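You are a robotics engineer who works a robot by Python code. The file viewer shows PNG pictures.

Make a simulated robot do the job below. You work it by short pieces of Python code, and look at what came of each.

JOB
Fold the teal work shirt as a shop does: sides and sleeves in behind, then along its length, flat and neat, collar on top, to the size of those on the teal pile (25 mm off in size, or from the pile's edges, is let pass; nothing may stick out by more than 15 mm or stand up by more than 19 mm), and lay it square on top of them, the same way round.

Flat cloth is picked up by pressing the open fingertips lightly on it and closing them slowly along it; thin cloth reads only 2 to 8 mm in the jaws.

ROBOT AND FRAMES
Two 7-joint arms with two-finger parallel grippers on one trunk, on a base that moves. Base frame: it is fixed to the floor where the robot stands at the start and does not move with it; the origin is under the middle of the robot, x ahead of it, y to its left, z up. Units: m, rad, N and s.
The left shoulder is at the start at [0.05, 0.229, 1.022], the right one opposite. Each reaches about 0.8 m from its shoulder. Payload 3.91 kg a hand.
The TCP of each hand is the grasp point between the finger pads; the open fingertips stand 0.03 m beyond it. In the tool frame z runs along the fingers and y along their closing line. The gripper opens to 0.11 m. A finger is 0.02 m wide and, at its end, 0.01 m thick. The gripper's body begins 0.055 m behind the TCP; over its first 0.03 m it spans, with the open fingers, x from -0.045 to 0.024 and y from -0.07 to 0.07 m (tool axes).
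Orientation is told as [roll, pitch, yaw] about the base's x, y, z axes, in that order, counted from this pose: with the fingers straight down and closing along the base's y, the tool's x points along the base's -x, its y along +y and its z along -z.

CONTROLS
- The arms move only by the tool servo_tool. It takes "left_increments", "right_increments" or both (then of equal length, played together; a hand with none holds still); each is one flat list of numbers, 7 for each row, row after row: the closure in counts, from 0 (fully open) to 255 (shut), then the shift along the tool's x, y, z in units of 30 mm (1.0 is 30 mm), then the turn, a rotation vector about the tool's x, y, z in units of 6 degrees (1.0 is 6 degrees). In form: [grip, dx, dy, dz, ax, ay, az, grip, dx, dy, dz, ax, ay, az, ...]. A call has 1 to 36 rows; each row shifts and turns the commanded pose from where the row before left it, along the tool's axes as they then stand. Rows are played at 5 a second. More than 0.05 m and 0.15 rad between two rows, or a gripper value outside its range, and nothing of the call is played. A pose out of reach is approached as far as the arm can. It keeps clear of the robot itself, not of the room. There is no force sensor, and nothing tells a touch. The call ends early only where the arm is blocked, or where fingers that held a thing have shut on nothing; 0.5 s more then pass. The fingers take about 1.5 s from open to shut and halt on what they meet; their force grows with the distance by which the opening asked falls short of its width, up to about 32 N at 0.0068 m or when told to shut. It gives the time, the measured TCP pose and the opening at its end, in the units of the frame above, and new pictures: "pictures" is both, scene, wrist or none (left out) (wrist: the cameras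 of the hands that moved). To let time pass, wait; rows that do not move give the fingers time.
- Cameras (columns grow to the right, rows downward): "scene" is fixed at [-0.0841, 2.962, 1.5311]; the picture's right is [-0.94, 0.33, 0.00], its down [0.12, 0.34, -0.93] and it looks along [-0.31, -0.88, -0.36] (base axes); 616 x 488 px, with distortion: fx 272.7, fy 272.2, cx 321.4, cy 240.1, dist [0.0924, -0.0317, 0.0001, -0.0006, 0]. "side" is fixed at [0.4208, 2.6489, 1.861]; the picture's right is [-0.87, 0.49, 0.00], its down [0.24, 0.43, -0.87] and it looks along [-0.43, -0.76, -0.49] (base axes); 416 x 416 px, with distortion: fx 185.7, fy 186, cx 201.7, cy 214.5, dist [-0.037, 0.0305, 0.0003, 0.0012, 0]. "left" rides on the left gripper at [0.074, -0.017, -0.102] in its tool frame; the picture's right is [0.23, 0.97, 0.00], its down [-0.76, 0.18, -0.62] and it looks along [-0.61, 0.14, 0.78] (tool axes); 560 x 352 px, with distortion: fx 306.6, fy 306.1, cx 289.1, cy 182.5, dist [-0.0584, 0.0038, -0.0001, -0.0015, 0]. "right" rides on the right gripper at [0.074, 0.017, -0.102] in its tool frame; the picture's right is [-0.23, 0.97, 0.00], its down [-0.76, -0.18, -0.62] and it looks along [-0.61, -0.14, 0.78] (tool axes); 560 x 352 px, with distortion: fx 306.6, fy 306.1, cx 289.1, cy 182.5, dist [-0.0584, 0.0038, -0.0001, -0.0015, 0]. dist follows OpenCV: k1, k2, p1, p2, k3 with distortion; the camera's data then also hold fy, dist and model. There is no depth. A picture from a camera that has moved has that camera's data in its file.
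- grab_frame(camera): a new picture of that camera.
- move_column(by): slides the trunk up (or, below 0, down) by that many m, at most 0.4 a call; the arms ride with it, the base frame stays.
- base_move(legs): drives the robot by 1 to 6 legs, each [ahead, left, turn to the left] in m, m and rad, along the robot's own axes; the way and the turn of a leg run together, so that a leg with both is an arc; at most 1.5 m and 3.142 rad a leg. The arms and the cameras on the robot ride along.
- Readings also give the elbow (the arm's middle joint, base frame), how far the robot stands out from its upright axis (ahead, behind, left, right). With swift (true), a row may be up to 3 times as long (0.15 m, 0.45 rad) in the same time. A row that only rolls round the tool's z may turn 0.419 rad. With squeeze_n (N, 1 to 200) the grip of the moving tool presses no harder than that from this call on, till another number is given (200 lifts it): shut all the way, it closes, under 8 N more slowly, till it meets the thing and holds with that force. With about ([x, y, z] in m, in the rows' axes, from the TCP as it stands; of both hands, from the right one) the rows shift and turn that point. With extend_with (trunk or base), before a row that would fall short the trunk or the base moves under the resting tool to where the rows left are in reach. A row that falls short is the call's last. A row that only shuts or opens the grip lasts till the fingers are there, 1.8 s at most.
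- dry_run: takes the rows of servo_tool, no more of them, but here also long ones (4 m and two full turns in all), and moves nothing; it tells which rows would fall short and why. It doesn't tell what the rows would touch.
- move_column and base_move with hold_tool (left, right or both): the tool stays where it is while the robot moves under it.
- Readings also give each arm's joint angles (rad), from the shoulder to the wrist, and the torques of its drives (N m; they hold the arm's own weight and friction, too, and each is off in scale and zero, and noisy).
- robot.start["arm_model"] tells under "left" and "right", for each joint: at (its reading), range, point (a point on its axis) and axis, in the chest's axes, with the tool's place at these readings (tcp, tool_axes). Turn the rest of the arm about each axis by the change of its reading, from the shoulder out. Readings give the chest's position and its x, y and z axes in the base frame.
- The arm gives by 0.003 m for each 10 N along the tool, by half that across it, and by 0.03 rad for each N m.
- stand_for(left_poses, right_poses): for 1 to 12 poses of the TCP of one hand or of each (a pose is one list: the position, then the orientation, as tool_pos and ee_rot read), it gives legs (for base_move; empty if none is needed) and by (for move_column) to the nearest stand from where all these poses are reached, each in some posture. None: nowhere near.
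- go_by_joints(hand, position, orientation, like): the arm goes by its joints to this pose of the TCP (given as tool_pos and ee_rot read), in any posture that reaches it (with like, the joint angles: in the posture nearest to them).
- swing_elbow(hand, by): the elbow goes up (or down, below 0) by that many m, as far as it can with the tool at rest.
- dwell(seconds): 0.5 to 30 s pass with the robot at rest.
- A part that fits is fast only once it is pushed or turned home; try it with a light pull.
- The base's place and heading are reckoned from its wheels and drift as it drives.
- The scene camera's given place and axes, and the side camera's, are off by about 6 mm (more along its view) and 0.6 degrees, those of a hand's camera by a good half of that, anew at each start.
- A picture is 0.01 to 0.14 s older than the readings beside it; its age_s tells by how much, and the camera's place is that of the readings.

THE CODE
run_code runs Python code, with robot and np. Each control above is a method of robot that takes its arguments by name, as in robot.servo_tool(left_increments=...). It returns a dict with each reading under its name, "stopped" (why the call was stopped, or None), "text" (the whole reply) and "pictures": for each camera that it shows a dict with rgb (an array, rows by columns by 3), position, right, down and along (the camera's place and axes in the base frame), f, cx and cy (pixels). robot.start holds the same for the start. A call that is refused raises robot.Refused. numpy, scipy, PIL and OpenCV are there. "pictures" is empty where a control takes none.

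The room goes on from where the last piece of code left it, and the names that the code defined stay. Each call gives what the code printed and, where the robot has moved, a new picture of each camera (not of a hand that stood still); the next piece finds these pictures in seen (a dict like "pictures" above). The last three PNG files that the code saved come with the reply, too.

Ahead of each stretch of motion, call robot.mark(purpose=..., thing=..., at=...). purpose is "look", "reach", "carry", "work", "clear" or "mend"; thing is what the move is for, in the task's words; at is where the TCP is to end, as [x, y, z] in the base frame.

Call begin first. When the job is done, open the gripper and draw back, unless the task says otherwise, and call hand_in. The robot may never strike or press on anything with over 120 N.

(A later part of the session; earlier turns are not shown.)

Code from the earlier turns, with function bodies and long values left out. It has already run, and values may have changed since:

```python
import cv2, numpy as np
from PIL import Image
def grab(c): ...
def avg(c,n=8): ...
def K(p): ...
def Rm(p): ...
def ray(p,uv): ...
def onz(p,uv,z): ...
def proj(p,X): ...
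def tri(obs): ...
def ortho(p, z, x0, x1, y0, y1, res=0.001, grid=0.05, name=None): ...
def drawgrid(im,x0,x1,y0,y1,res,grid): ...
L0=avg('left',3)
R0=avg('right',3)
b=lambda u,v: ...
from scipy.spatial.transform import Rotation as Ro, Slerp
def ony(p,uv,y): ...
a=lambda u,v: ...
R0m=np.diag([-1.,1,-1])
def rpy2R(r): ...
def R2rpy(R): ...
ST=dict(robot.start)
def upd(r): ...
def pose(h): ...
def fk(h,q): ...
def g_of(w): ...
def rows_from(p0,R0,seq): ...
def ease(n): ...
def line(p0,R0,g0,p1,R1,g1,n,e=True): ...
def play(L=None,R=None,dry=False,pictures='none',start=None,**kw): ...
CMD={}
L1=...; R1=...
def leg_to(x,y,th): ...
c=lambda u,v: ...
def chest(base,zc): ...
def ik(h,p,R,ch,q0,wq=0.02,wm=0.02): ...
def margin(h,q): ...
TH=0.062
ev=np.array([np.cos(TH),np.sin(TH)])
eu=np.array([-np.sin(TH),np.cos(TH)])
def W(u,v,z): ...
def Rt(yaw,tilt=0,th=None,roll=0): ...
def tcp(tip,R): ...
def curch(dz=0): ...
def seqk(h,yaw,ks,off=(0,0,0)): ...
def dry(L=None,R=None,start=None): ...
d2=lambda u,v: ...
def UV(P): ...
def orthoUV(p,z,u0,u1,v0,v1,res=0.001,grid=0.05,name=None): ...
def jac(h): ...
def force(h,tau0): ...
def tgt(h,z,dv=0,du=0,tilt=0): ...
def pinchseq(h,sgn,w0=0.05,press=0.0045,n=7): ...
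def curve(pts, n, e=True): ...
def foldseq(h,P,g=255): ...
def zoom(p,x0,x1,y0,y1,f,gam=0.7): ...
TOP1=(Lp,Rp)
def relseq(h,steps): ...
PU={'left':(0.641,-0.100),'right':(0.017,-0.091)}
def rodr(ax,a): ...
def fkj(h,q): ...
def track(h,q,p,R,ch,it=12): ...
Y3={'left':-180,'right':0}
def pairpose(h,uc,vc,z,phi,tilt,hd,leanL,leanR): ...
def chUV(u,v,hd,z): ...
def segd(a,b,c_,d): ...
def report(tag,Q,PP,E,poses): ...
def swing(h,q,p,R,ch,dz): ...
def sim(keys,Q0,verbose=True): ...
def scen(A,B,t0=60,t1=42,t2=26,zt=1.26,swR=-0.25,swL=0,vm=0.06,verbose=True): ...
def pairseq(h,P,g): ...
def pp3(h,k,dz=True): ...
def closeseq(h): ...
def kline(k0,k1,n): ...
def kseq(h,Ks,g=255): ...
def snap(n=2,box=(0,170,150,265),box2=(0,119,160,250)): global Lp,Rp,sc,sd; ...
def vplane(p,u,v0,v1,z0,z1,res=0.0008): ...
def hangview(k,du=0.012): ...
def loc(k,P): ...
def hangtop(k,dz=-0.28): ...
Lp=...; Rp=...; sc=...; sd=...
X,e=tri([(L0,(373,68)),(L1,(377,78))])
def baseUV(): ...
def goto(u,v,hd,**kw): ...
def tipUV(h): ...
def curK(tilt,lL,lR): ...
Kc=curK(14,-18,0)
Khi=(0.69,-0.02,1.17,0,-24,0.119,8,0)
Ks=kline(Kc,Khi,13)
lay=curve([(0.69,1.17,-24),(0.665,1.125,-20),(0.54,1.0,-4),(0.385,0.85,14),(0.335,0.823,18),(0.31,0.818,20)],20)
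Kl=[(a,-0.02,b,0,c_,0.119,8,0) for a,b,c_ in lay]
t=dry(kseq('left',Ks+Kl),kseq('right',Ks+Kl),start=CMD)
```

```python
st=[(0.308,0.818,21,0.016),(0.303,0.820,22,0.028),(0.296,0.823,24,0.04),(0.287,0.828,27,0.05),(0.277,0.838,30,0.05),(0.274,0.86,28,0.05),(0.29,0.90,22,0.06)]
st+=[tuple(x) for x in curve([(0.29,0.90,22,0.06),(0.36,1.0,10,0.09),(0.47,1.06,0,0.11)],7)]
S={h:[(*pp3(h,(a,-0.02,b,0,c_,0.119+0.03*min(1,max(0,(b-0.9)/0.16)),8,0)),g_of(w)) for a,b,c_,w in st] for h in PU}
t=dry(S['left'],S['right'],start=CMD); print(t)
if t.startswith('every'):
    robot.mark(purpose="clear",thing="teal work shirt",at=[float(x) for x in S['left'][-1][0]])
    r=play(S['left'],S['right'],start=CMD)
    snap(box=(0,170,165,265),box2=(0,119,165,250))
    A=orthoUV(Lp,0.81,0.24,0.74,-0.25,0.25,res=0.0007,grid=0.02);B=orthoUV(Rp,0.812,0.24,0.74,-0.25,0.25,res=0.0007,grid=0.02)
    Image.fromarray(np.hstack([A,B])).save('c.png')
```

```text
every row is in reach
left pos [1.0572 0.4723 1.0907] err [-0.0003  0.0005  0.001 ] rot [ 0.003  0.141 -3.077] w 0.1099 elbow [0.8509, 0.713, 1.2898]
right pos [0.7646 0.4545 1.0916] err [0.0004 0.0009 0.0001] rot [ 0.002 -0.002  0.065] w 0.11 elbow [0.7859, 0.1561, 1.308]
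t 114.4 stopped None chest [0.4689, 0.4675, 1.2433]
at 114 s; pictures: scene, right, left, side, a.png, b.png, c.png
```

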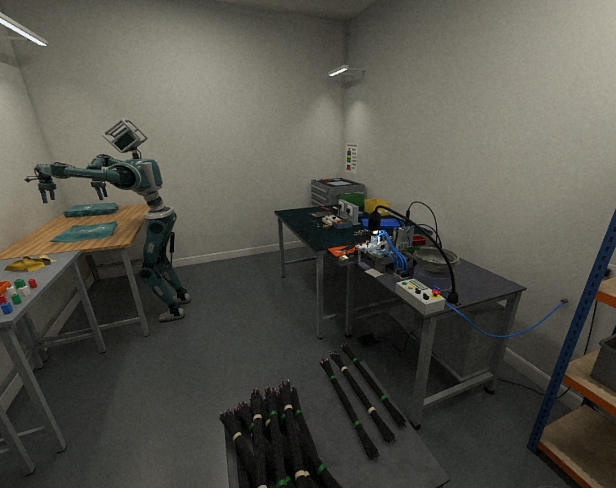

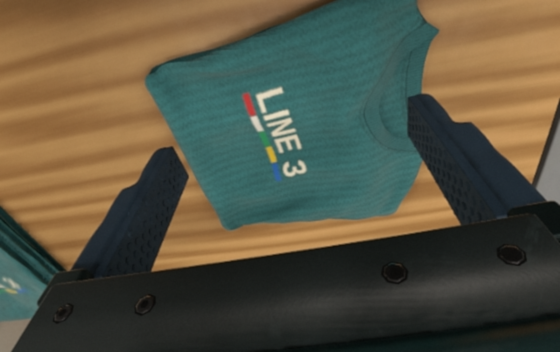

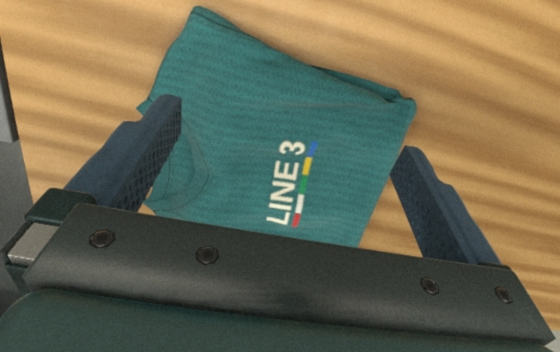

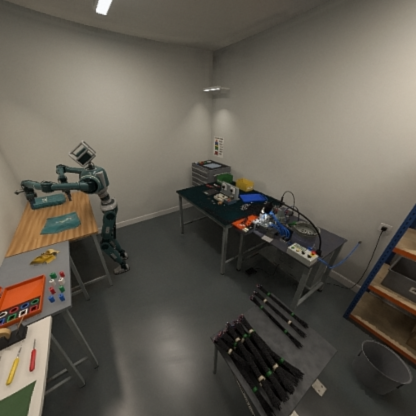

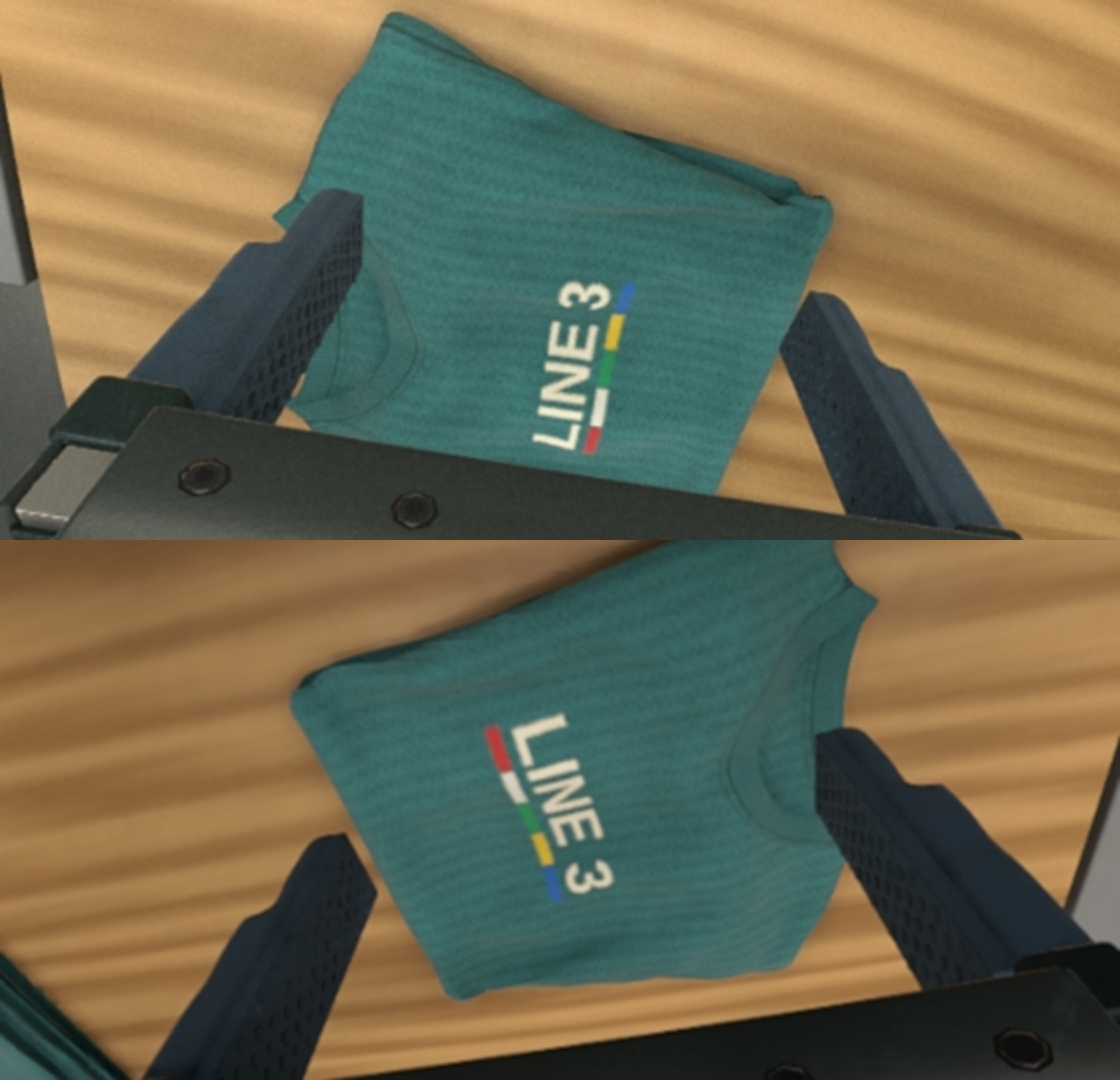

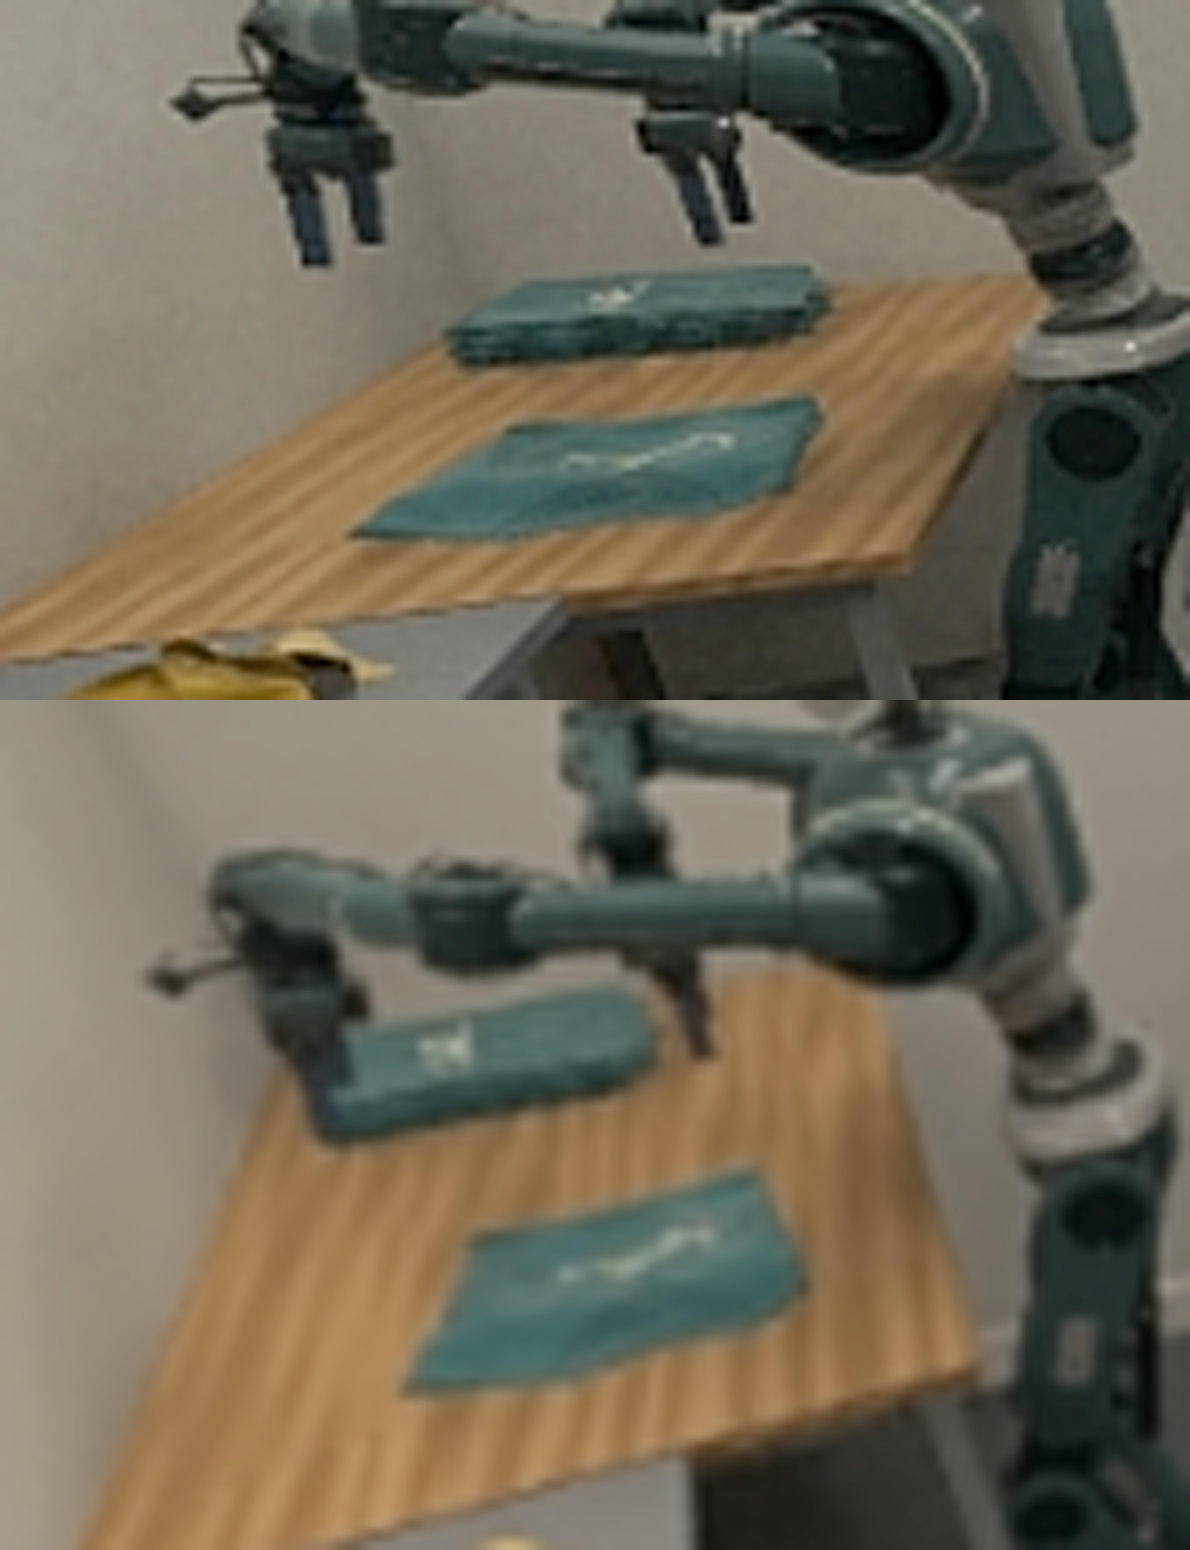

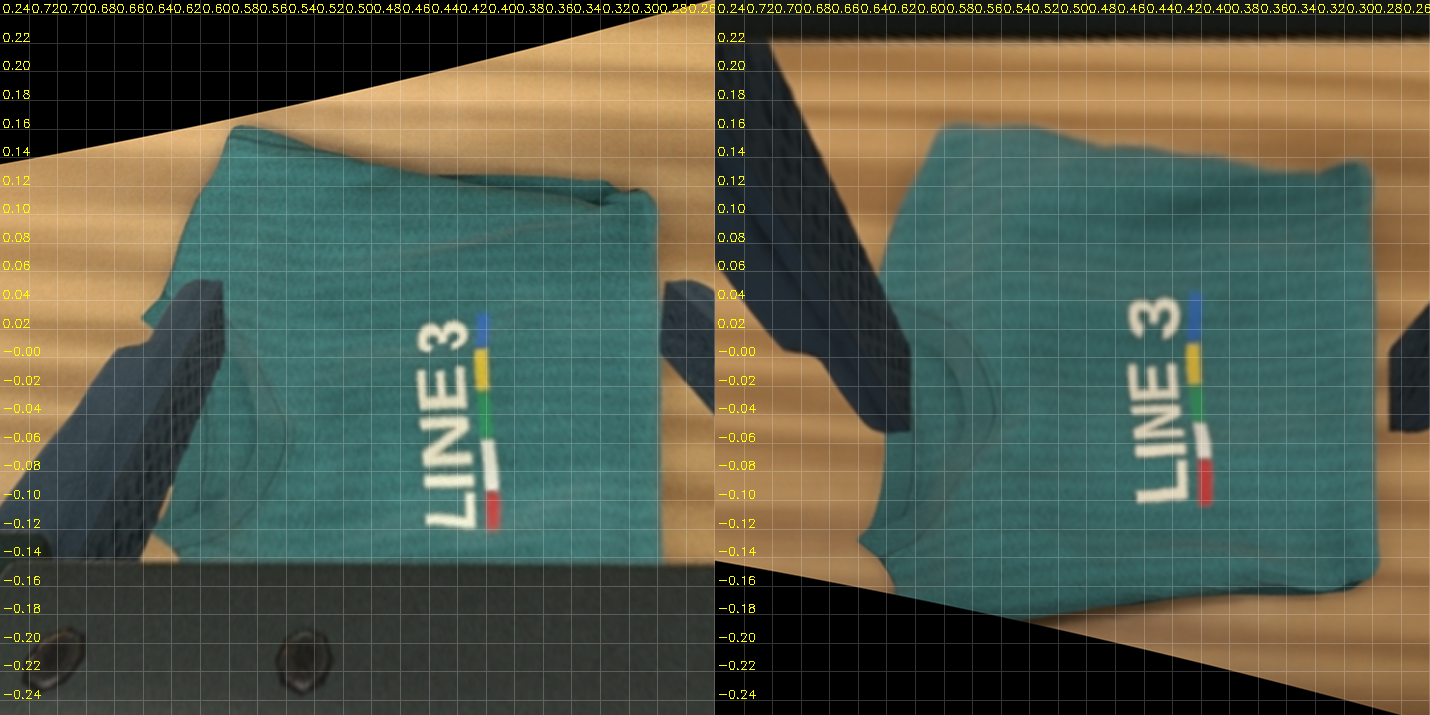

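```python
PK=(Lp,Rp,sc,sd)
def hp(h,u,v,z,tilt=0,lean=0,yaw=None,phi=0):
    yaw=Y3[h] if yaw is None else yaw
    R=(Ro.from_euler('z',TH+np.radians(phi))*Ro.from_euler('x',-np.radians(tilt))*Ro.from_euler('y',-np.radians(lean))*Ro.from_euler('z',np.radians(yaw))).as_matrix()@R0m
    return tcp(W(u,v,z),R),R
def sim2(keys,Q0=None,verbose=True):
    Q={h:np.array(ST[h+'_joint angles'] if Q0 is None else Q0[h]) for h in PU}; prev=({h:pose(h) for h in PU},baseUV()); out=[]
    for tag,pl,pr,b,*sw in keys:
        b=np.array(b,float); tg={'left':pl,'right':pr}; Em={'left':0,'right':0}
        if pl is None:
            c0,c1=chUV(*prev[1]),chUV(*b); T=c1[1]@c0[1].T
            tg={h:(c1[0]+T@(prev[0][h][0]-c0[0]),T@prev[0][h][1]) for h in PU}
            prev=(tg,b)
        ls={h:line(*prev[0][h],0,*tg[h],0,9,False) for h in PU}
        for i in range(9):
            t=(i+1)/9; ch=chUV(*(prev[1]*(1-t)+b*t)); PP={}
            for h in PU: Q[h],e,PP[h]=track(h,Q[h],ls[h][i][0],ls[h][i][1],ch); Em[h]=max(Em[h],e)
        if sw:
            for h,dz in sw[0].items():
                Q[h]=swing(h,Q[h],*tg[h],ch,dz); Q[h],e,PP[h]=track(h,Q[h],*tg[h],ch)
        prev=(tg,b); report(tag,Q,PP,Em,tg)
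    return Q
for B in((0.52,-0.45,0,1.14),(0.52,-0.45,6,1.14)):
    B2=(0.12,-0.45,B[2],1.14)
    sim2([('ride',None,None,B),('grasp',hp('left',0.585,0.135,0.803,0,10),hp('right',0.64,-0.135,0.803,0,0),B),
      ('up',hp('left',0.45,0.135,1.0,0,10),hp('right',0.49,-0.135,1.02,0,0),B),
      ('ride',None,None,(0.22,-0.45,B[2],1.14)),
      ('end',hp('left',0.01,0.135,0.81,0,12),hp('right',-0.045,-0.135,0.81,-10,0),(0.22,-0.45,B[2],1.14))]); print()
Image.fromarray(np.hstack([zoom(Lp,120,280,0,220,4),zoom(Rp,320,460,0,220,4)])).save('a.png')
```

```text
ride err 0.000 0.000 L [ 1.74  0.25 -1.74  1.15  1.65 -1.45 -2.07] R [ 1.79  0.21 -1.62  2.05  1.75 -1.47  1.64] m 0.56 0.47 Relb [ 0.25 -0.1   1.2 ] d 0.22
grasp err 0.000 0.000 L [ 1.49  0.22 -1.86  1.13  1.48 -1.16 -2.18] R [ 1.5  -0.15 -1.88  1.6   1.49 -1.27  1.77] m 0.62 0.25 Relb [ 0.36 -0.1   1.11] d 0.15
up err 0.000 0.000 L [ 1.77 -0.18 -1.68  0.72  1.67 -1.51 -2.24] R [ 1.89  0.4  -1.53  2.07  1.91 -1.57  1.68] m 0.22 0.43 Relb [ 0.19 -0.12  1.23] d 0.15
ride err 0.000 0.000 L [ 1.77 -0.18 -1.68  0.72  1.67 -1.51 -2.24] R [ 1.89  0.4  -1.53  2.07  1.91 -1.57  1.68] m 0.22 0.43 Relb [-0.11 -0.12  1.23] d 0.15
end err 0.253 0.000 L [ 1.36 -0.4  -1.8   0.11  1.51 -1.26 -2.3 ] R [ 1.45  1.34 -1.88  2.26  1.38 -1.12  0.93] m 0.00 0.26 Relb [-0.31 -0.31  1.12] d 0.27

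ride err 0.000 0.000 L [ 1.74  0.25 -1.74  1.15  1.65 -1.45 -2.07] R [ 1.79  0.21 -1.62  2.05  1.75 -1.47  1.64] m 0.56 0.47 Relb [ 0.28 -0.07  1.2 ] d 0.22
grasp err 0.000 0.000 L [ 1.47  0.04 -1.84  0.95  1.51 -1.17 -2.29] R [ 1.51 -0.04 -1.89  1.69  1.47 -1.27  1.86] m 0.45 0.36 Relb [ 0.36 -0.07  1.12] d 0.13
up err 0.034 0.000 L [ 1.75 -0.4  -1.66  0.37  1.67 -1.53 -2.43] R [ 1.91  0.51 -1.54  2.15  1.93 -1.57  1.75] m 0.00 0.36 Relb [ 0.19 -0.1   1.23] d 0.12
ride err 0.034 0.000 L [ 1.74 -0.4  -1.63  0.37  1.64 -1.53 -2.43] R [ 1.91  0.51 -1.54  2.15  1.93 -1.57  1.75] m 0.00 0.36 Relb [-0.11 -0.1   1.23] d 0.12
end err 0.372 0.000 L [ 1.34 -0.4  -1.77  0.03  1.45 -1.27 -2.34] R [ 1.47  1.52 -1.93  2.33  1.35 -1.1   0.93] m 0.00 0.19 Relb [-0.31 -0.31  1.13] d 0.27
at 114 s; pictures: a.png
```

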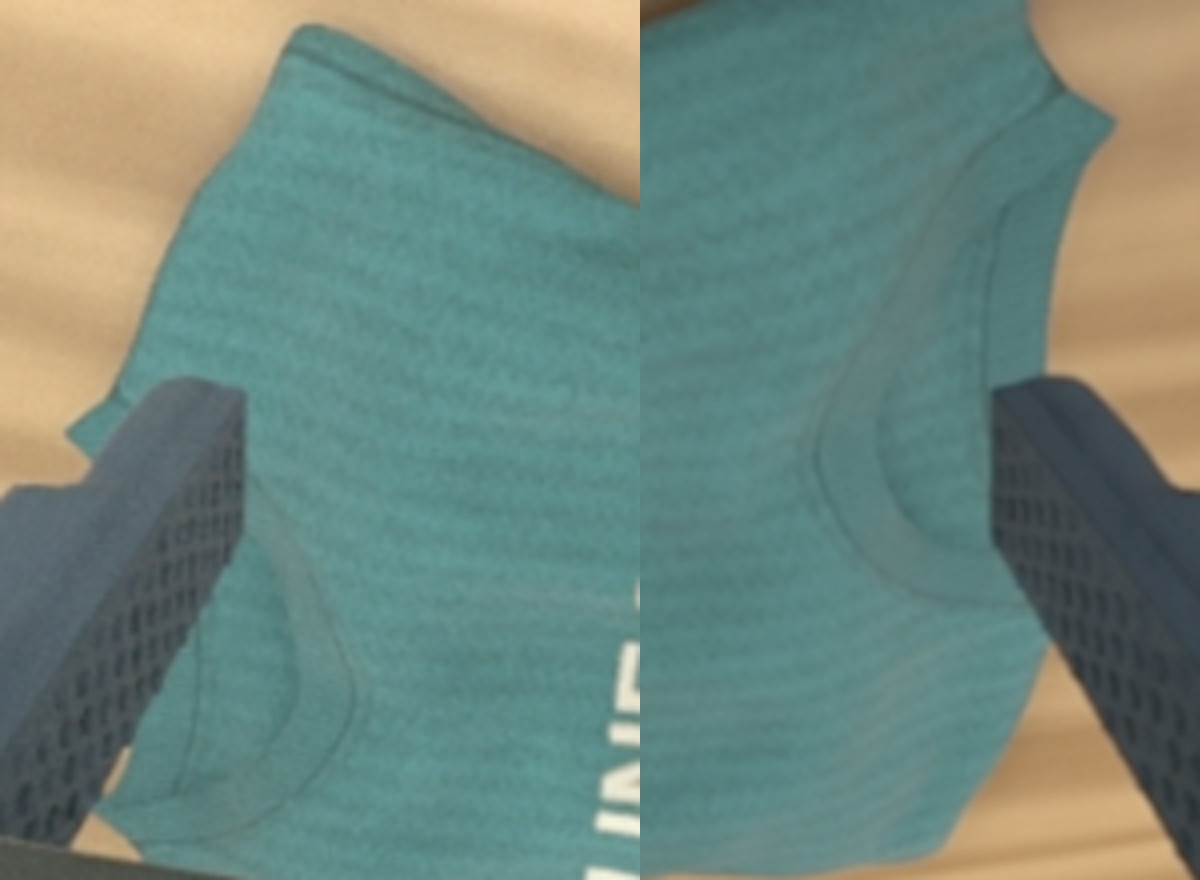

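```python
G2=g_of(0.044)
def Lc(u,v,z,tilt=30,phi=-18): return hp('left',u,v,z,tilt,0,-90,phi)
def Rc(u,v,z,tilt=-28,phi=0): return hp('right',u,v,z,tilt,0,90,phi)
R=Lc(0.62,0.04,0.85)[1]; print('left closing axis (u,v)',R[:2,1]@eu,R[:2,1]@ev,'z',R[:2,2]@eu,R[:2,2]@ev)
for ph in(18,-18):
    R=Lc(0.62,0.04,0.85,phi=ph)[1]; print(ph,R[:2,1]@eu,R[:2,1]@ev)
B=baseUV()
sim2([('hover',Lc(0.63,0.05,0.85),Rc(0.636,-0.145,0.85),B),('grasp',Lc(0.625,0.023,0.805),Rc(0.636,-0.124,0.805),B),('up',Lc(0.47,0.023,1.02,15),Rc(0.48,-0.124,1.02,-40),B),('ride',None,None,(0.10,B[1],B[2],B[3])),('end',Lc(-0.04,0.023,0.85,10),Rc(-0.03,-0.124,0.85,-45),(0.10,B[1],B[2],B[3]))])
Ls=[(*Lc(0.63,0.05,0.85),G2),(*Lc(0.625,0.043,0.805),G2),(*Lc(0.63,0.023,0.805),255),(*Lc(0.47,0.023,1.02,15),255)]
Rs=[(*Rc(0.636,-0.145,0.85),G2),(*Rc(0.636,-0.144,0.805),G2),(*Rc(0.636,-0.124,0.805),255),(*Rc(0.48,-0.124,1.02,-40),255)]
print(dry(Ls,Rs,start=CMD))
```

```text
left closing axis (u,v) -0.30901699437494745 0.9510565162951536 z -0.4755282581475769 -0.15450849718747373
18 0.3090169943749476 0.9510565162951535
-18 -0.30901699437494745 0.9510565162951536
hover err 0.000 0.000 L [ 1.22  0.86 -1.7   1.36  1.99 -1.   -1.44] R [ 1.34 -0.08 -2.    1.6   1.28 -0.69  0.06] m 0.87 0.32 Relb [ 0.26 -0.15  1.16] d 0.20
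grasp err 0.000 0.000 L [ 1.14  0.85 -1.73  1.38  1.96 -0.89 -1.45] R [ 1.24 -0.11 -2.04  1.42  1.34 -0.63 -0.11] m 0.84 0.29 Relb [ 0.27 -0.16  1.14] d 0.15
up err 0.000 0.000 L [ 1.66  0.51 -1.73  1.58  1.82 -1.25 -0.68] R [ 1.61  0.61 -1.81  2.09  1.77 -0.71 -0.42] m 0.76 0.43 Relb [ 0.06 -0.22  1.25] d 0.15
ride err 0.000 0.000 L [ 1.66  0.51 -1.73  1.58  1.82 -1.25 -0.68] R [ 1.61  0.61 -1.81  2.09  1.77 -0.71 -0.42] m 0.76 0.43 Relb [-0.34 -0.22  1.25] d 0.15
end err 0.000 0.000 L [ 1.37  0.03 -1.87  1.05  1.66 -1.07 -0.7 ] R [ 1.15  0.85 -1.83  1.8   1.97 -0.61 -1.24] m 0.43 0.71 Relb [-0.39 -0.3   1.15] d 0.15
every row is in reach
at 114 s; pictures: scene, side
```

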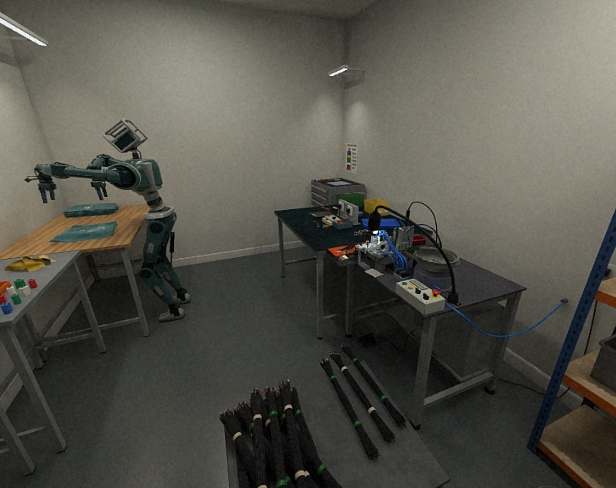

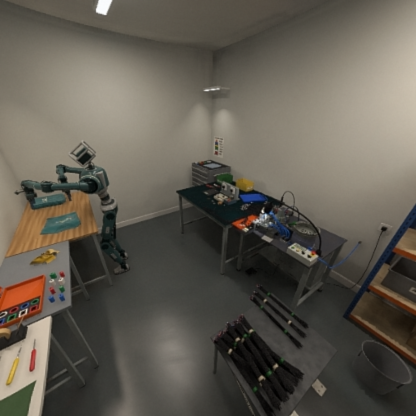

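```python
Ls=line(*CMD['left'],0,*Lc(0.64,0.05,0.84),G2,14); Rs=line(*CMD['right'],0,*Rc(0.636,-0.145,0.845),G2,14)
t=dry(Ls,Rs,start=CMD); print(t)
if t.startswith('every'):
    robot.mark(purpose="mend",thing="teal work shirt, open the top half by its collar",at=[float(x) for x in Lc(0.625,0.043,0.805)[0]])
    r=play(Ls,Rs,start=CMD)
    Lp=avg('left',3);Rp=avg('right',3)
    Image.fromarray(np.vstack([zoom(p,0,560,0,270,2.4,0.8) for p in (Lp,Rp)])).save('a.png')
    A=orthoUV(Lp,0.803,0.48,0.72,-0.25,0.2,res=0.0005,grid=0.02);B=orthoUV(Rp,0.806,0.48,0.72,-0.25,0.2,res=0.0005,grid=0.02)
    Image.fromarray(np.hstack([A,B])).save('c.png')
```

```text
every row is in reach
left pos [0.9761 0.6519 0.8662] err [0.0001 0.0005 0.0002] rot [ 0.002 -0.525 -1.826] w 0.0438 elbow [0.7699, 0.8867, 1.161]
right pos [0.7791 0.6072 0.8717] err [0.0004 0.0005 0.0002] rot [-0.003 -0.492  1.635] w 0.044 elbow [0.792, 0.2441, 1.162]
t 117.7 stopped None chest [0.4688, 0.4678, 1.2431]
at 118 s; pictures: scene, right, left, side, a.png, c.png
```

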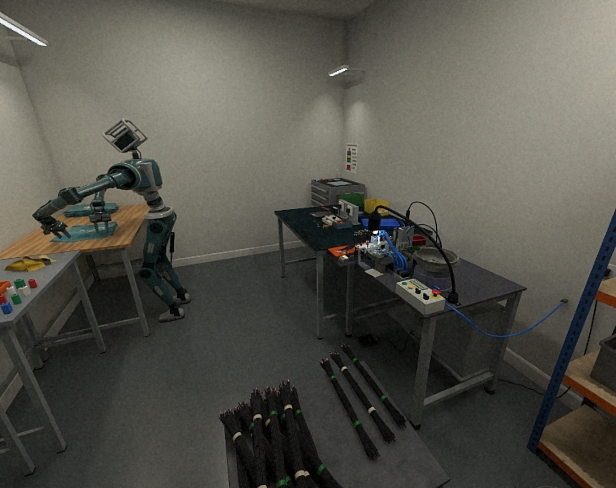

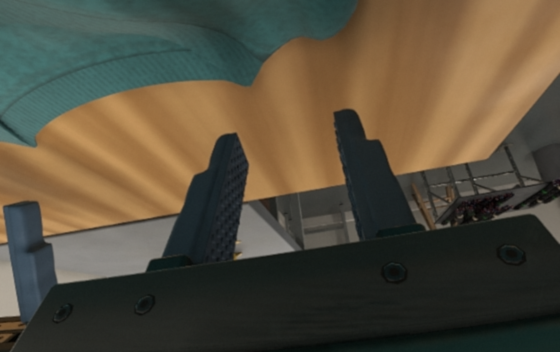

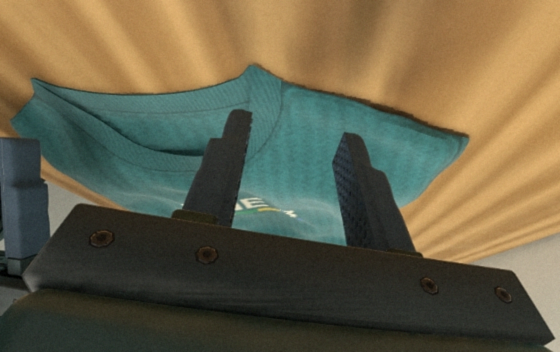

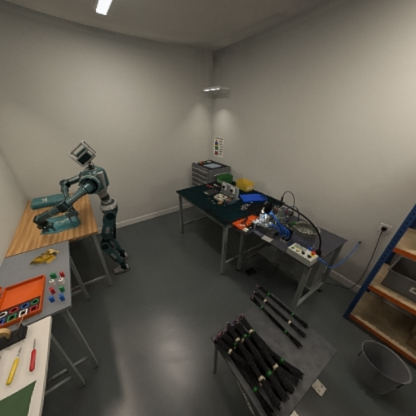

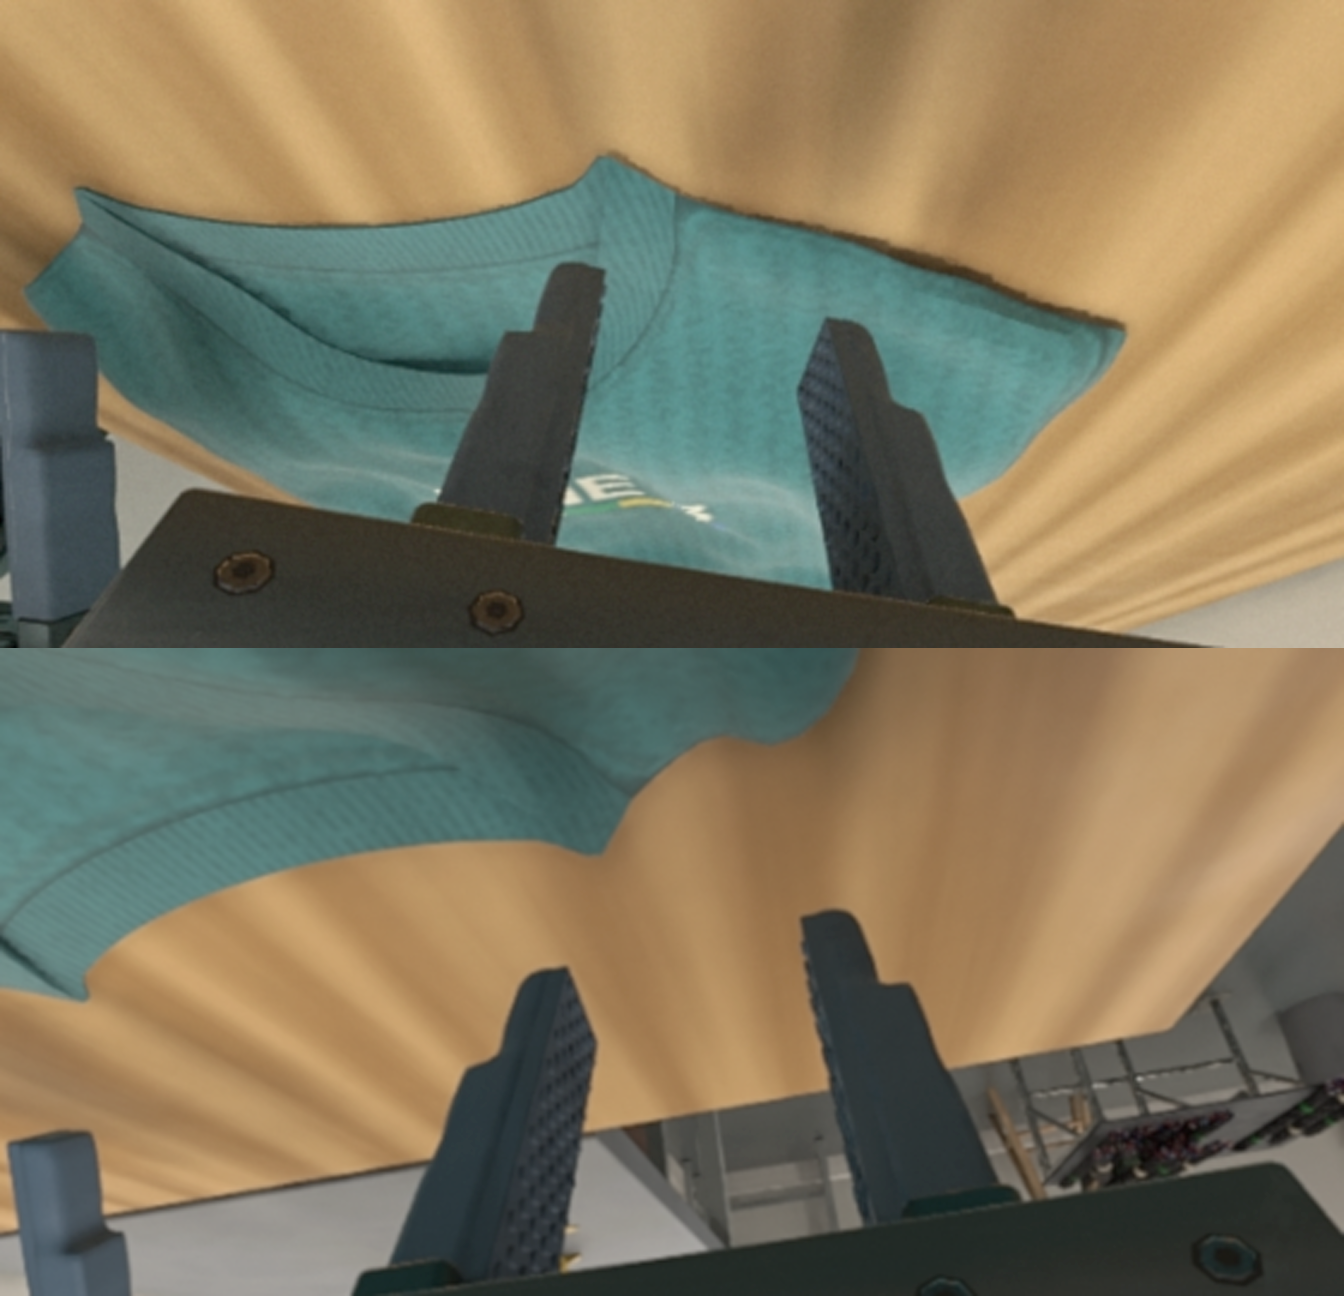

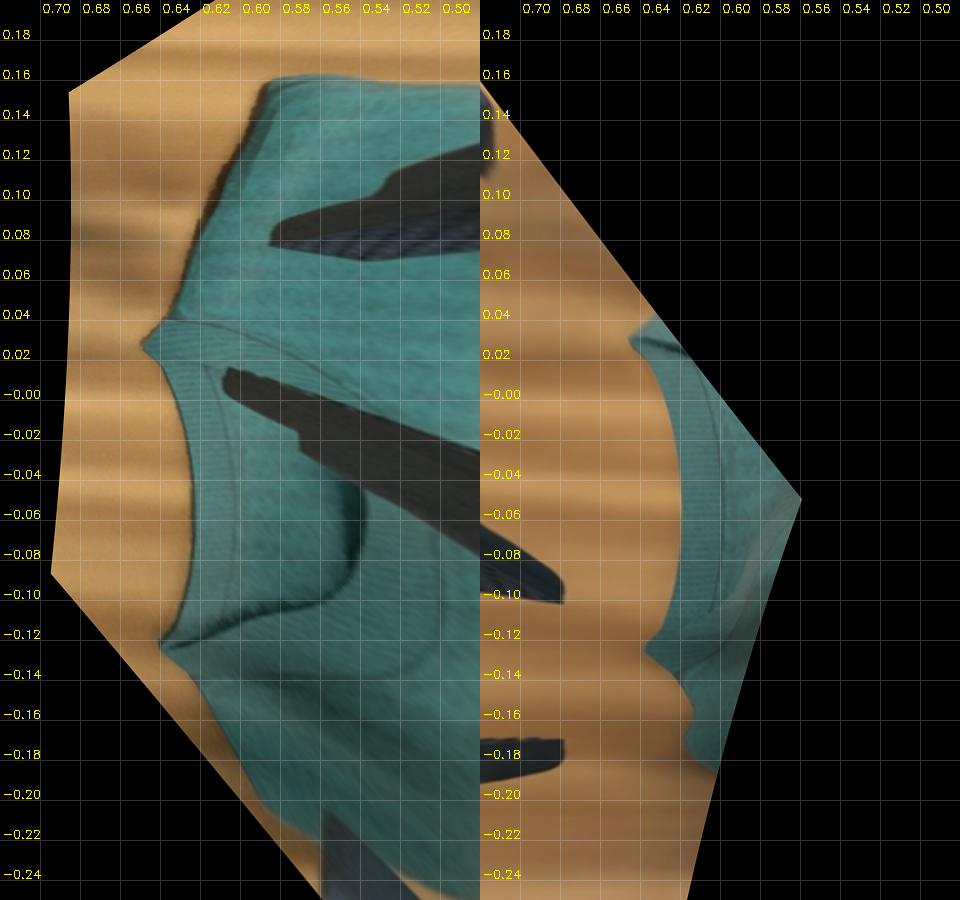

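```python
def pinch_rows(pf,w0,keep,wend=0.008,n=6):
    # pf: pose at contact; keep: world vector toward the finger that stays
    p,R=pf; ax=R[:,1]*np.sign(R[:,1]@keep) if keep is not None else np.zeros(3); s=[]
    for w in np.linspace(w0,wend,n+1)[1:]: s.append((p+ax*(w0-w)/2,R,g_of(w)))
    s.append((p+ax*(w0-0.004)/2,R,255)); s.append(s[-1]); return s
EV=np.r_[ev,0];EU=np.r_[eu,0]
pl=Lc(0.610,0.061,0.801); pr=Rc(0.6225,-0.146,0.8025,-22,12)
tau0={h:np.array(ST[h+'_joint torques']) for h in PU}
Ls=line(*CMD['left'],G2,*Lc(0.611,0.061,0.82),G2,4)+line(*Lc(0.611,0.061,0.82),G2,*pl,G2,3)
Rs=line(*CMD['right'],G2,*Rc(0.6225,-0.146,0.822,-22,12),G2,4)+line(*Rc(0.6225,-0.146,0.822,-22,12),G2,*pr,G2,3)
print(dry(Ls+pinch_rows(pl,0.044,-EV),Rs+pinch_rows(pr,0.044,EV),start=CMD))
r=play(Ls,Rs,start=CMD)
for h in PU: print(h,force(h,tau0[h]))
def hands(f=2.4):
    global Lp,Rp
    Lp=avg('left',2);Rp=avg('right',2)
    Image.fromarray(np.vstack([zoom(p,0,560,0,270,f,0.8) for p in (Lp,Rp)])).save('a.png')
hands(2)
```

```text
every row is in reach
left pos [0.9892 0.6225 0.831 ] err [0.0004 0.0004 0.004 ] rot [ 0.002 -0.527 -1.824] w 0.0439 elbow [0.789, 0.8521, 1.14]
right pos [0.7812 0.5966 0.834 ] err [0.0005 0.0002 0.0037] rot [-0.005 -0.386  1.843] w 0.0439 elbow [0.787, 0.2631, 1.1509]
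t 119.4 stopped None chest [0.4674, 0.4673, 1.2441]
left [-0.7484  1.2743  5.4326]
right [ 0.3904 -0.5873  7.657 ]
at 120 s; pictures: scene, right, left, side, a.png
```

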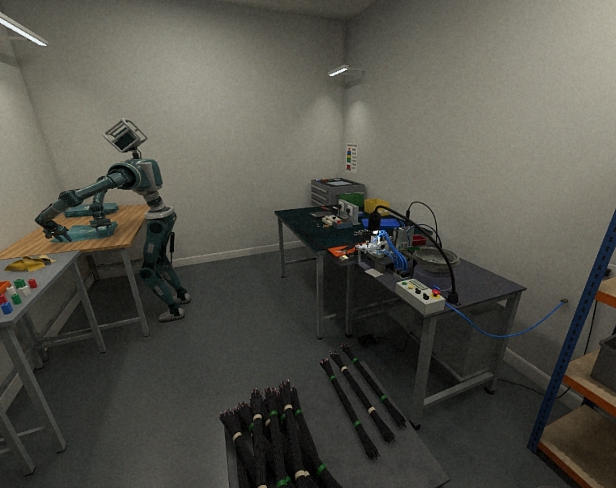

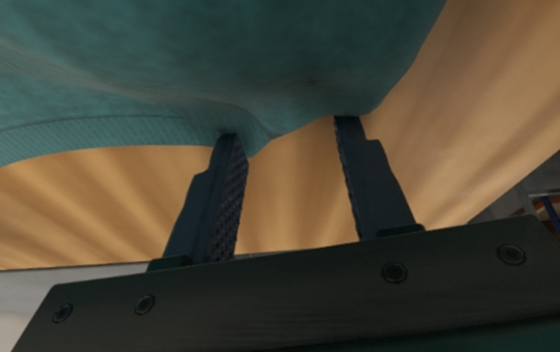

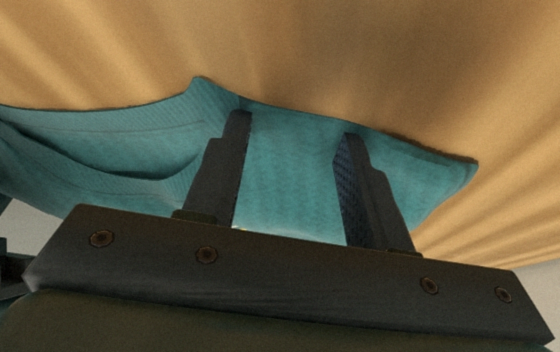

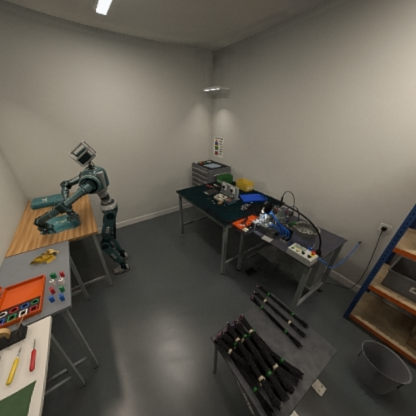

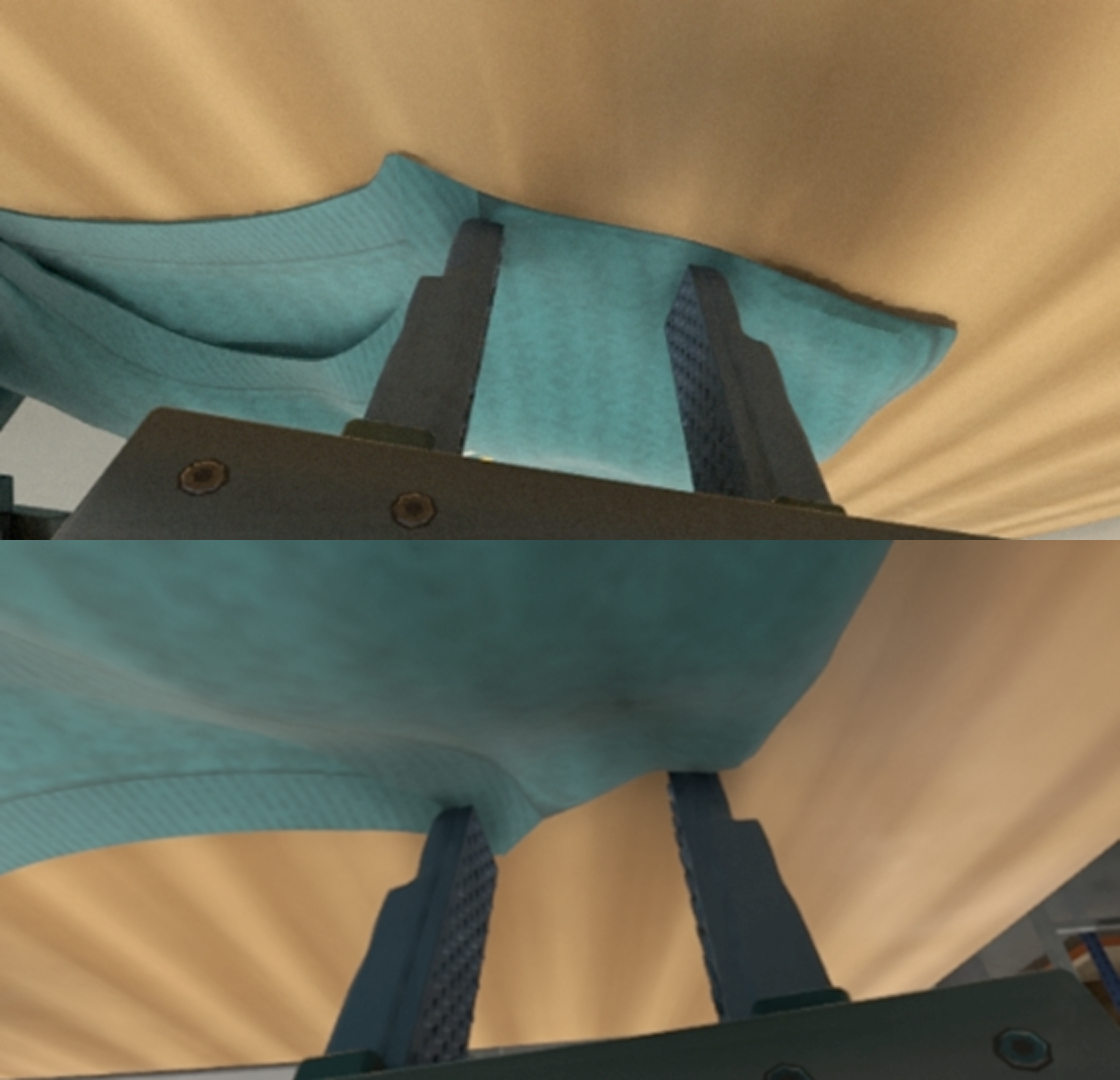

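```python
r=play(pinch_rows(pl,0.044,-EV),pinch_rows(pr,0.044,EV),start=CMD)
hands(2)
print(tipUV('left'),tipUV('right'))
if min(ST['left_grip_width'],ST['right_grip_width'])>0.0015:
    a,b=tipUV('left'),tipUV('right')
    Ls=line(*CMD['left'],255,*Lc(a[0]-0.02,a[1],0.88,26,-12),255,6); Rs=line(*CMD['right'],255,*Rc(b[0]-0.02,b[1],0.88,-26,8),255,6)
    r=play(Ls,Rs,start=CMD); snap(box=(0,170,165,265),box2=(0,119,165,250))
```

```text
left pos [0.9713 0.6261 0.8312] err [ 0.0018 -0.001   0.0042] rot [ 0.007 -0.525 -1.822] w 0.0032 elbow [0.779, 0.8672, 1.143]
right pos [0.7999 0.6028 0.8338] err [-0.0001  0.001   0.0035] rot [ 0.    -0.391  1.84 ] w 0.0024 elbow [0.7848, 0.268, 1.1449]
t 121.5 stopped None chest [0.4678, 0.4673, 1.2437]
[0.6149 0.044  0.8052] [ 0.6279 -0.1265  0.8061]
left pos [0.9715 0.6053 0.9074] err [0.0006 0.0008 0.0004] rot [ 0.003 -0.455 -1.716] w 0.0032 elbow [0.783, 0.882, 1.1909]
right pos [0.8017 0.5816 0.9072] err [0.001  0.0006 0.0002] rot [ 0.005 -0.452  1.772] w 0.0023 elbow [0.7989, 0.224, 1.1941]
t 123.3 stopped None chest [0.469, 0.4682, 1.2433]
at 123 s; pictures: scene, right, left, side, a.png, b.png
```

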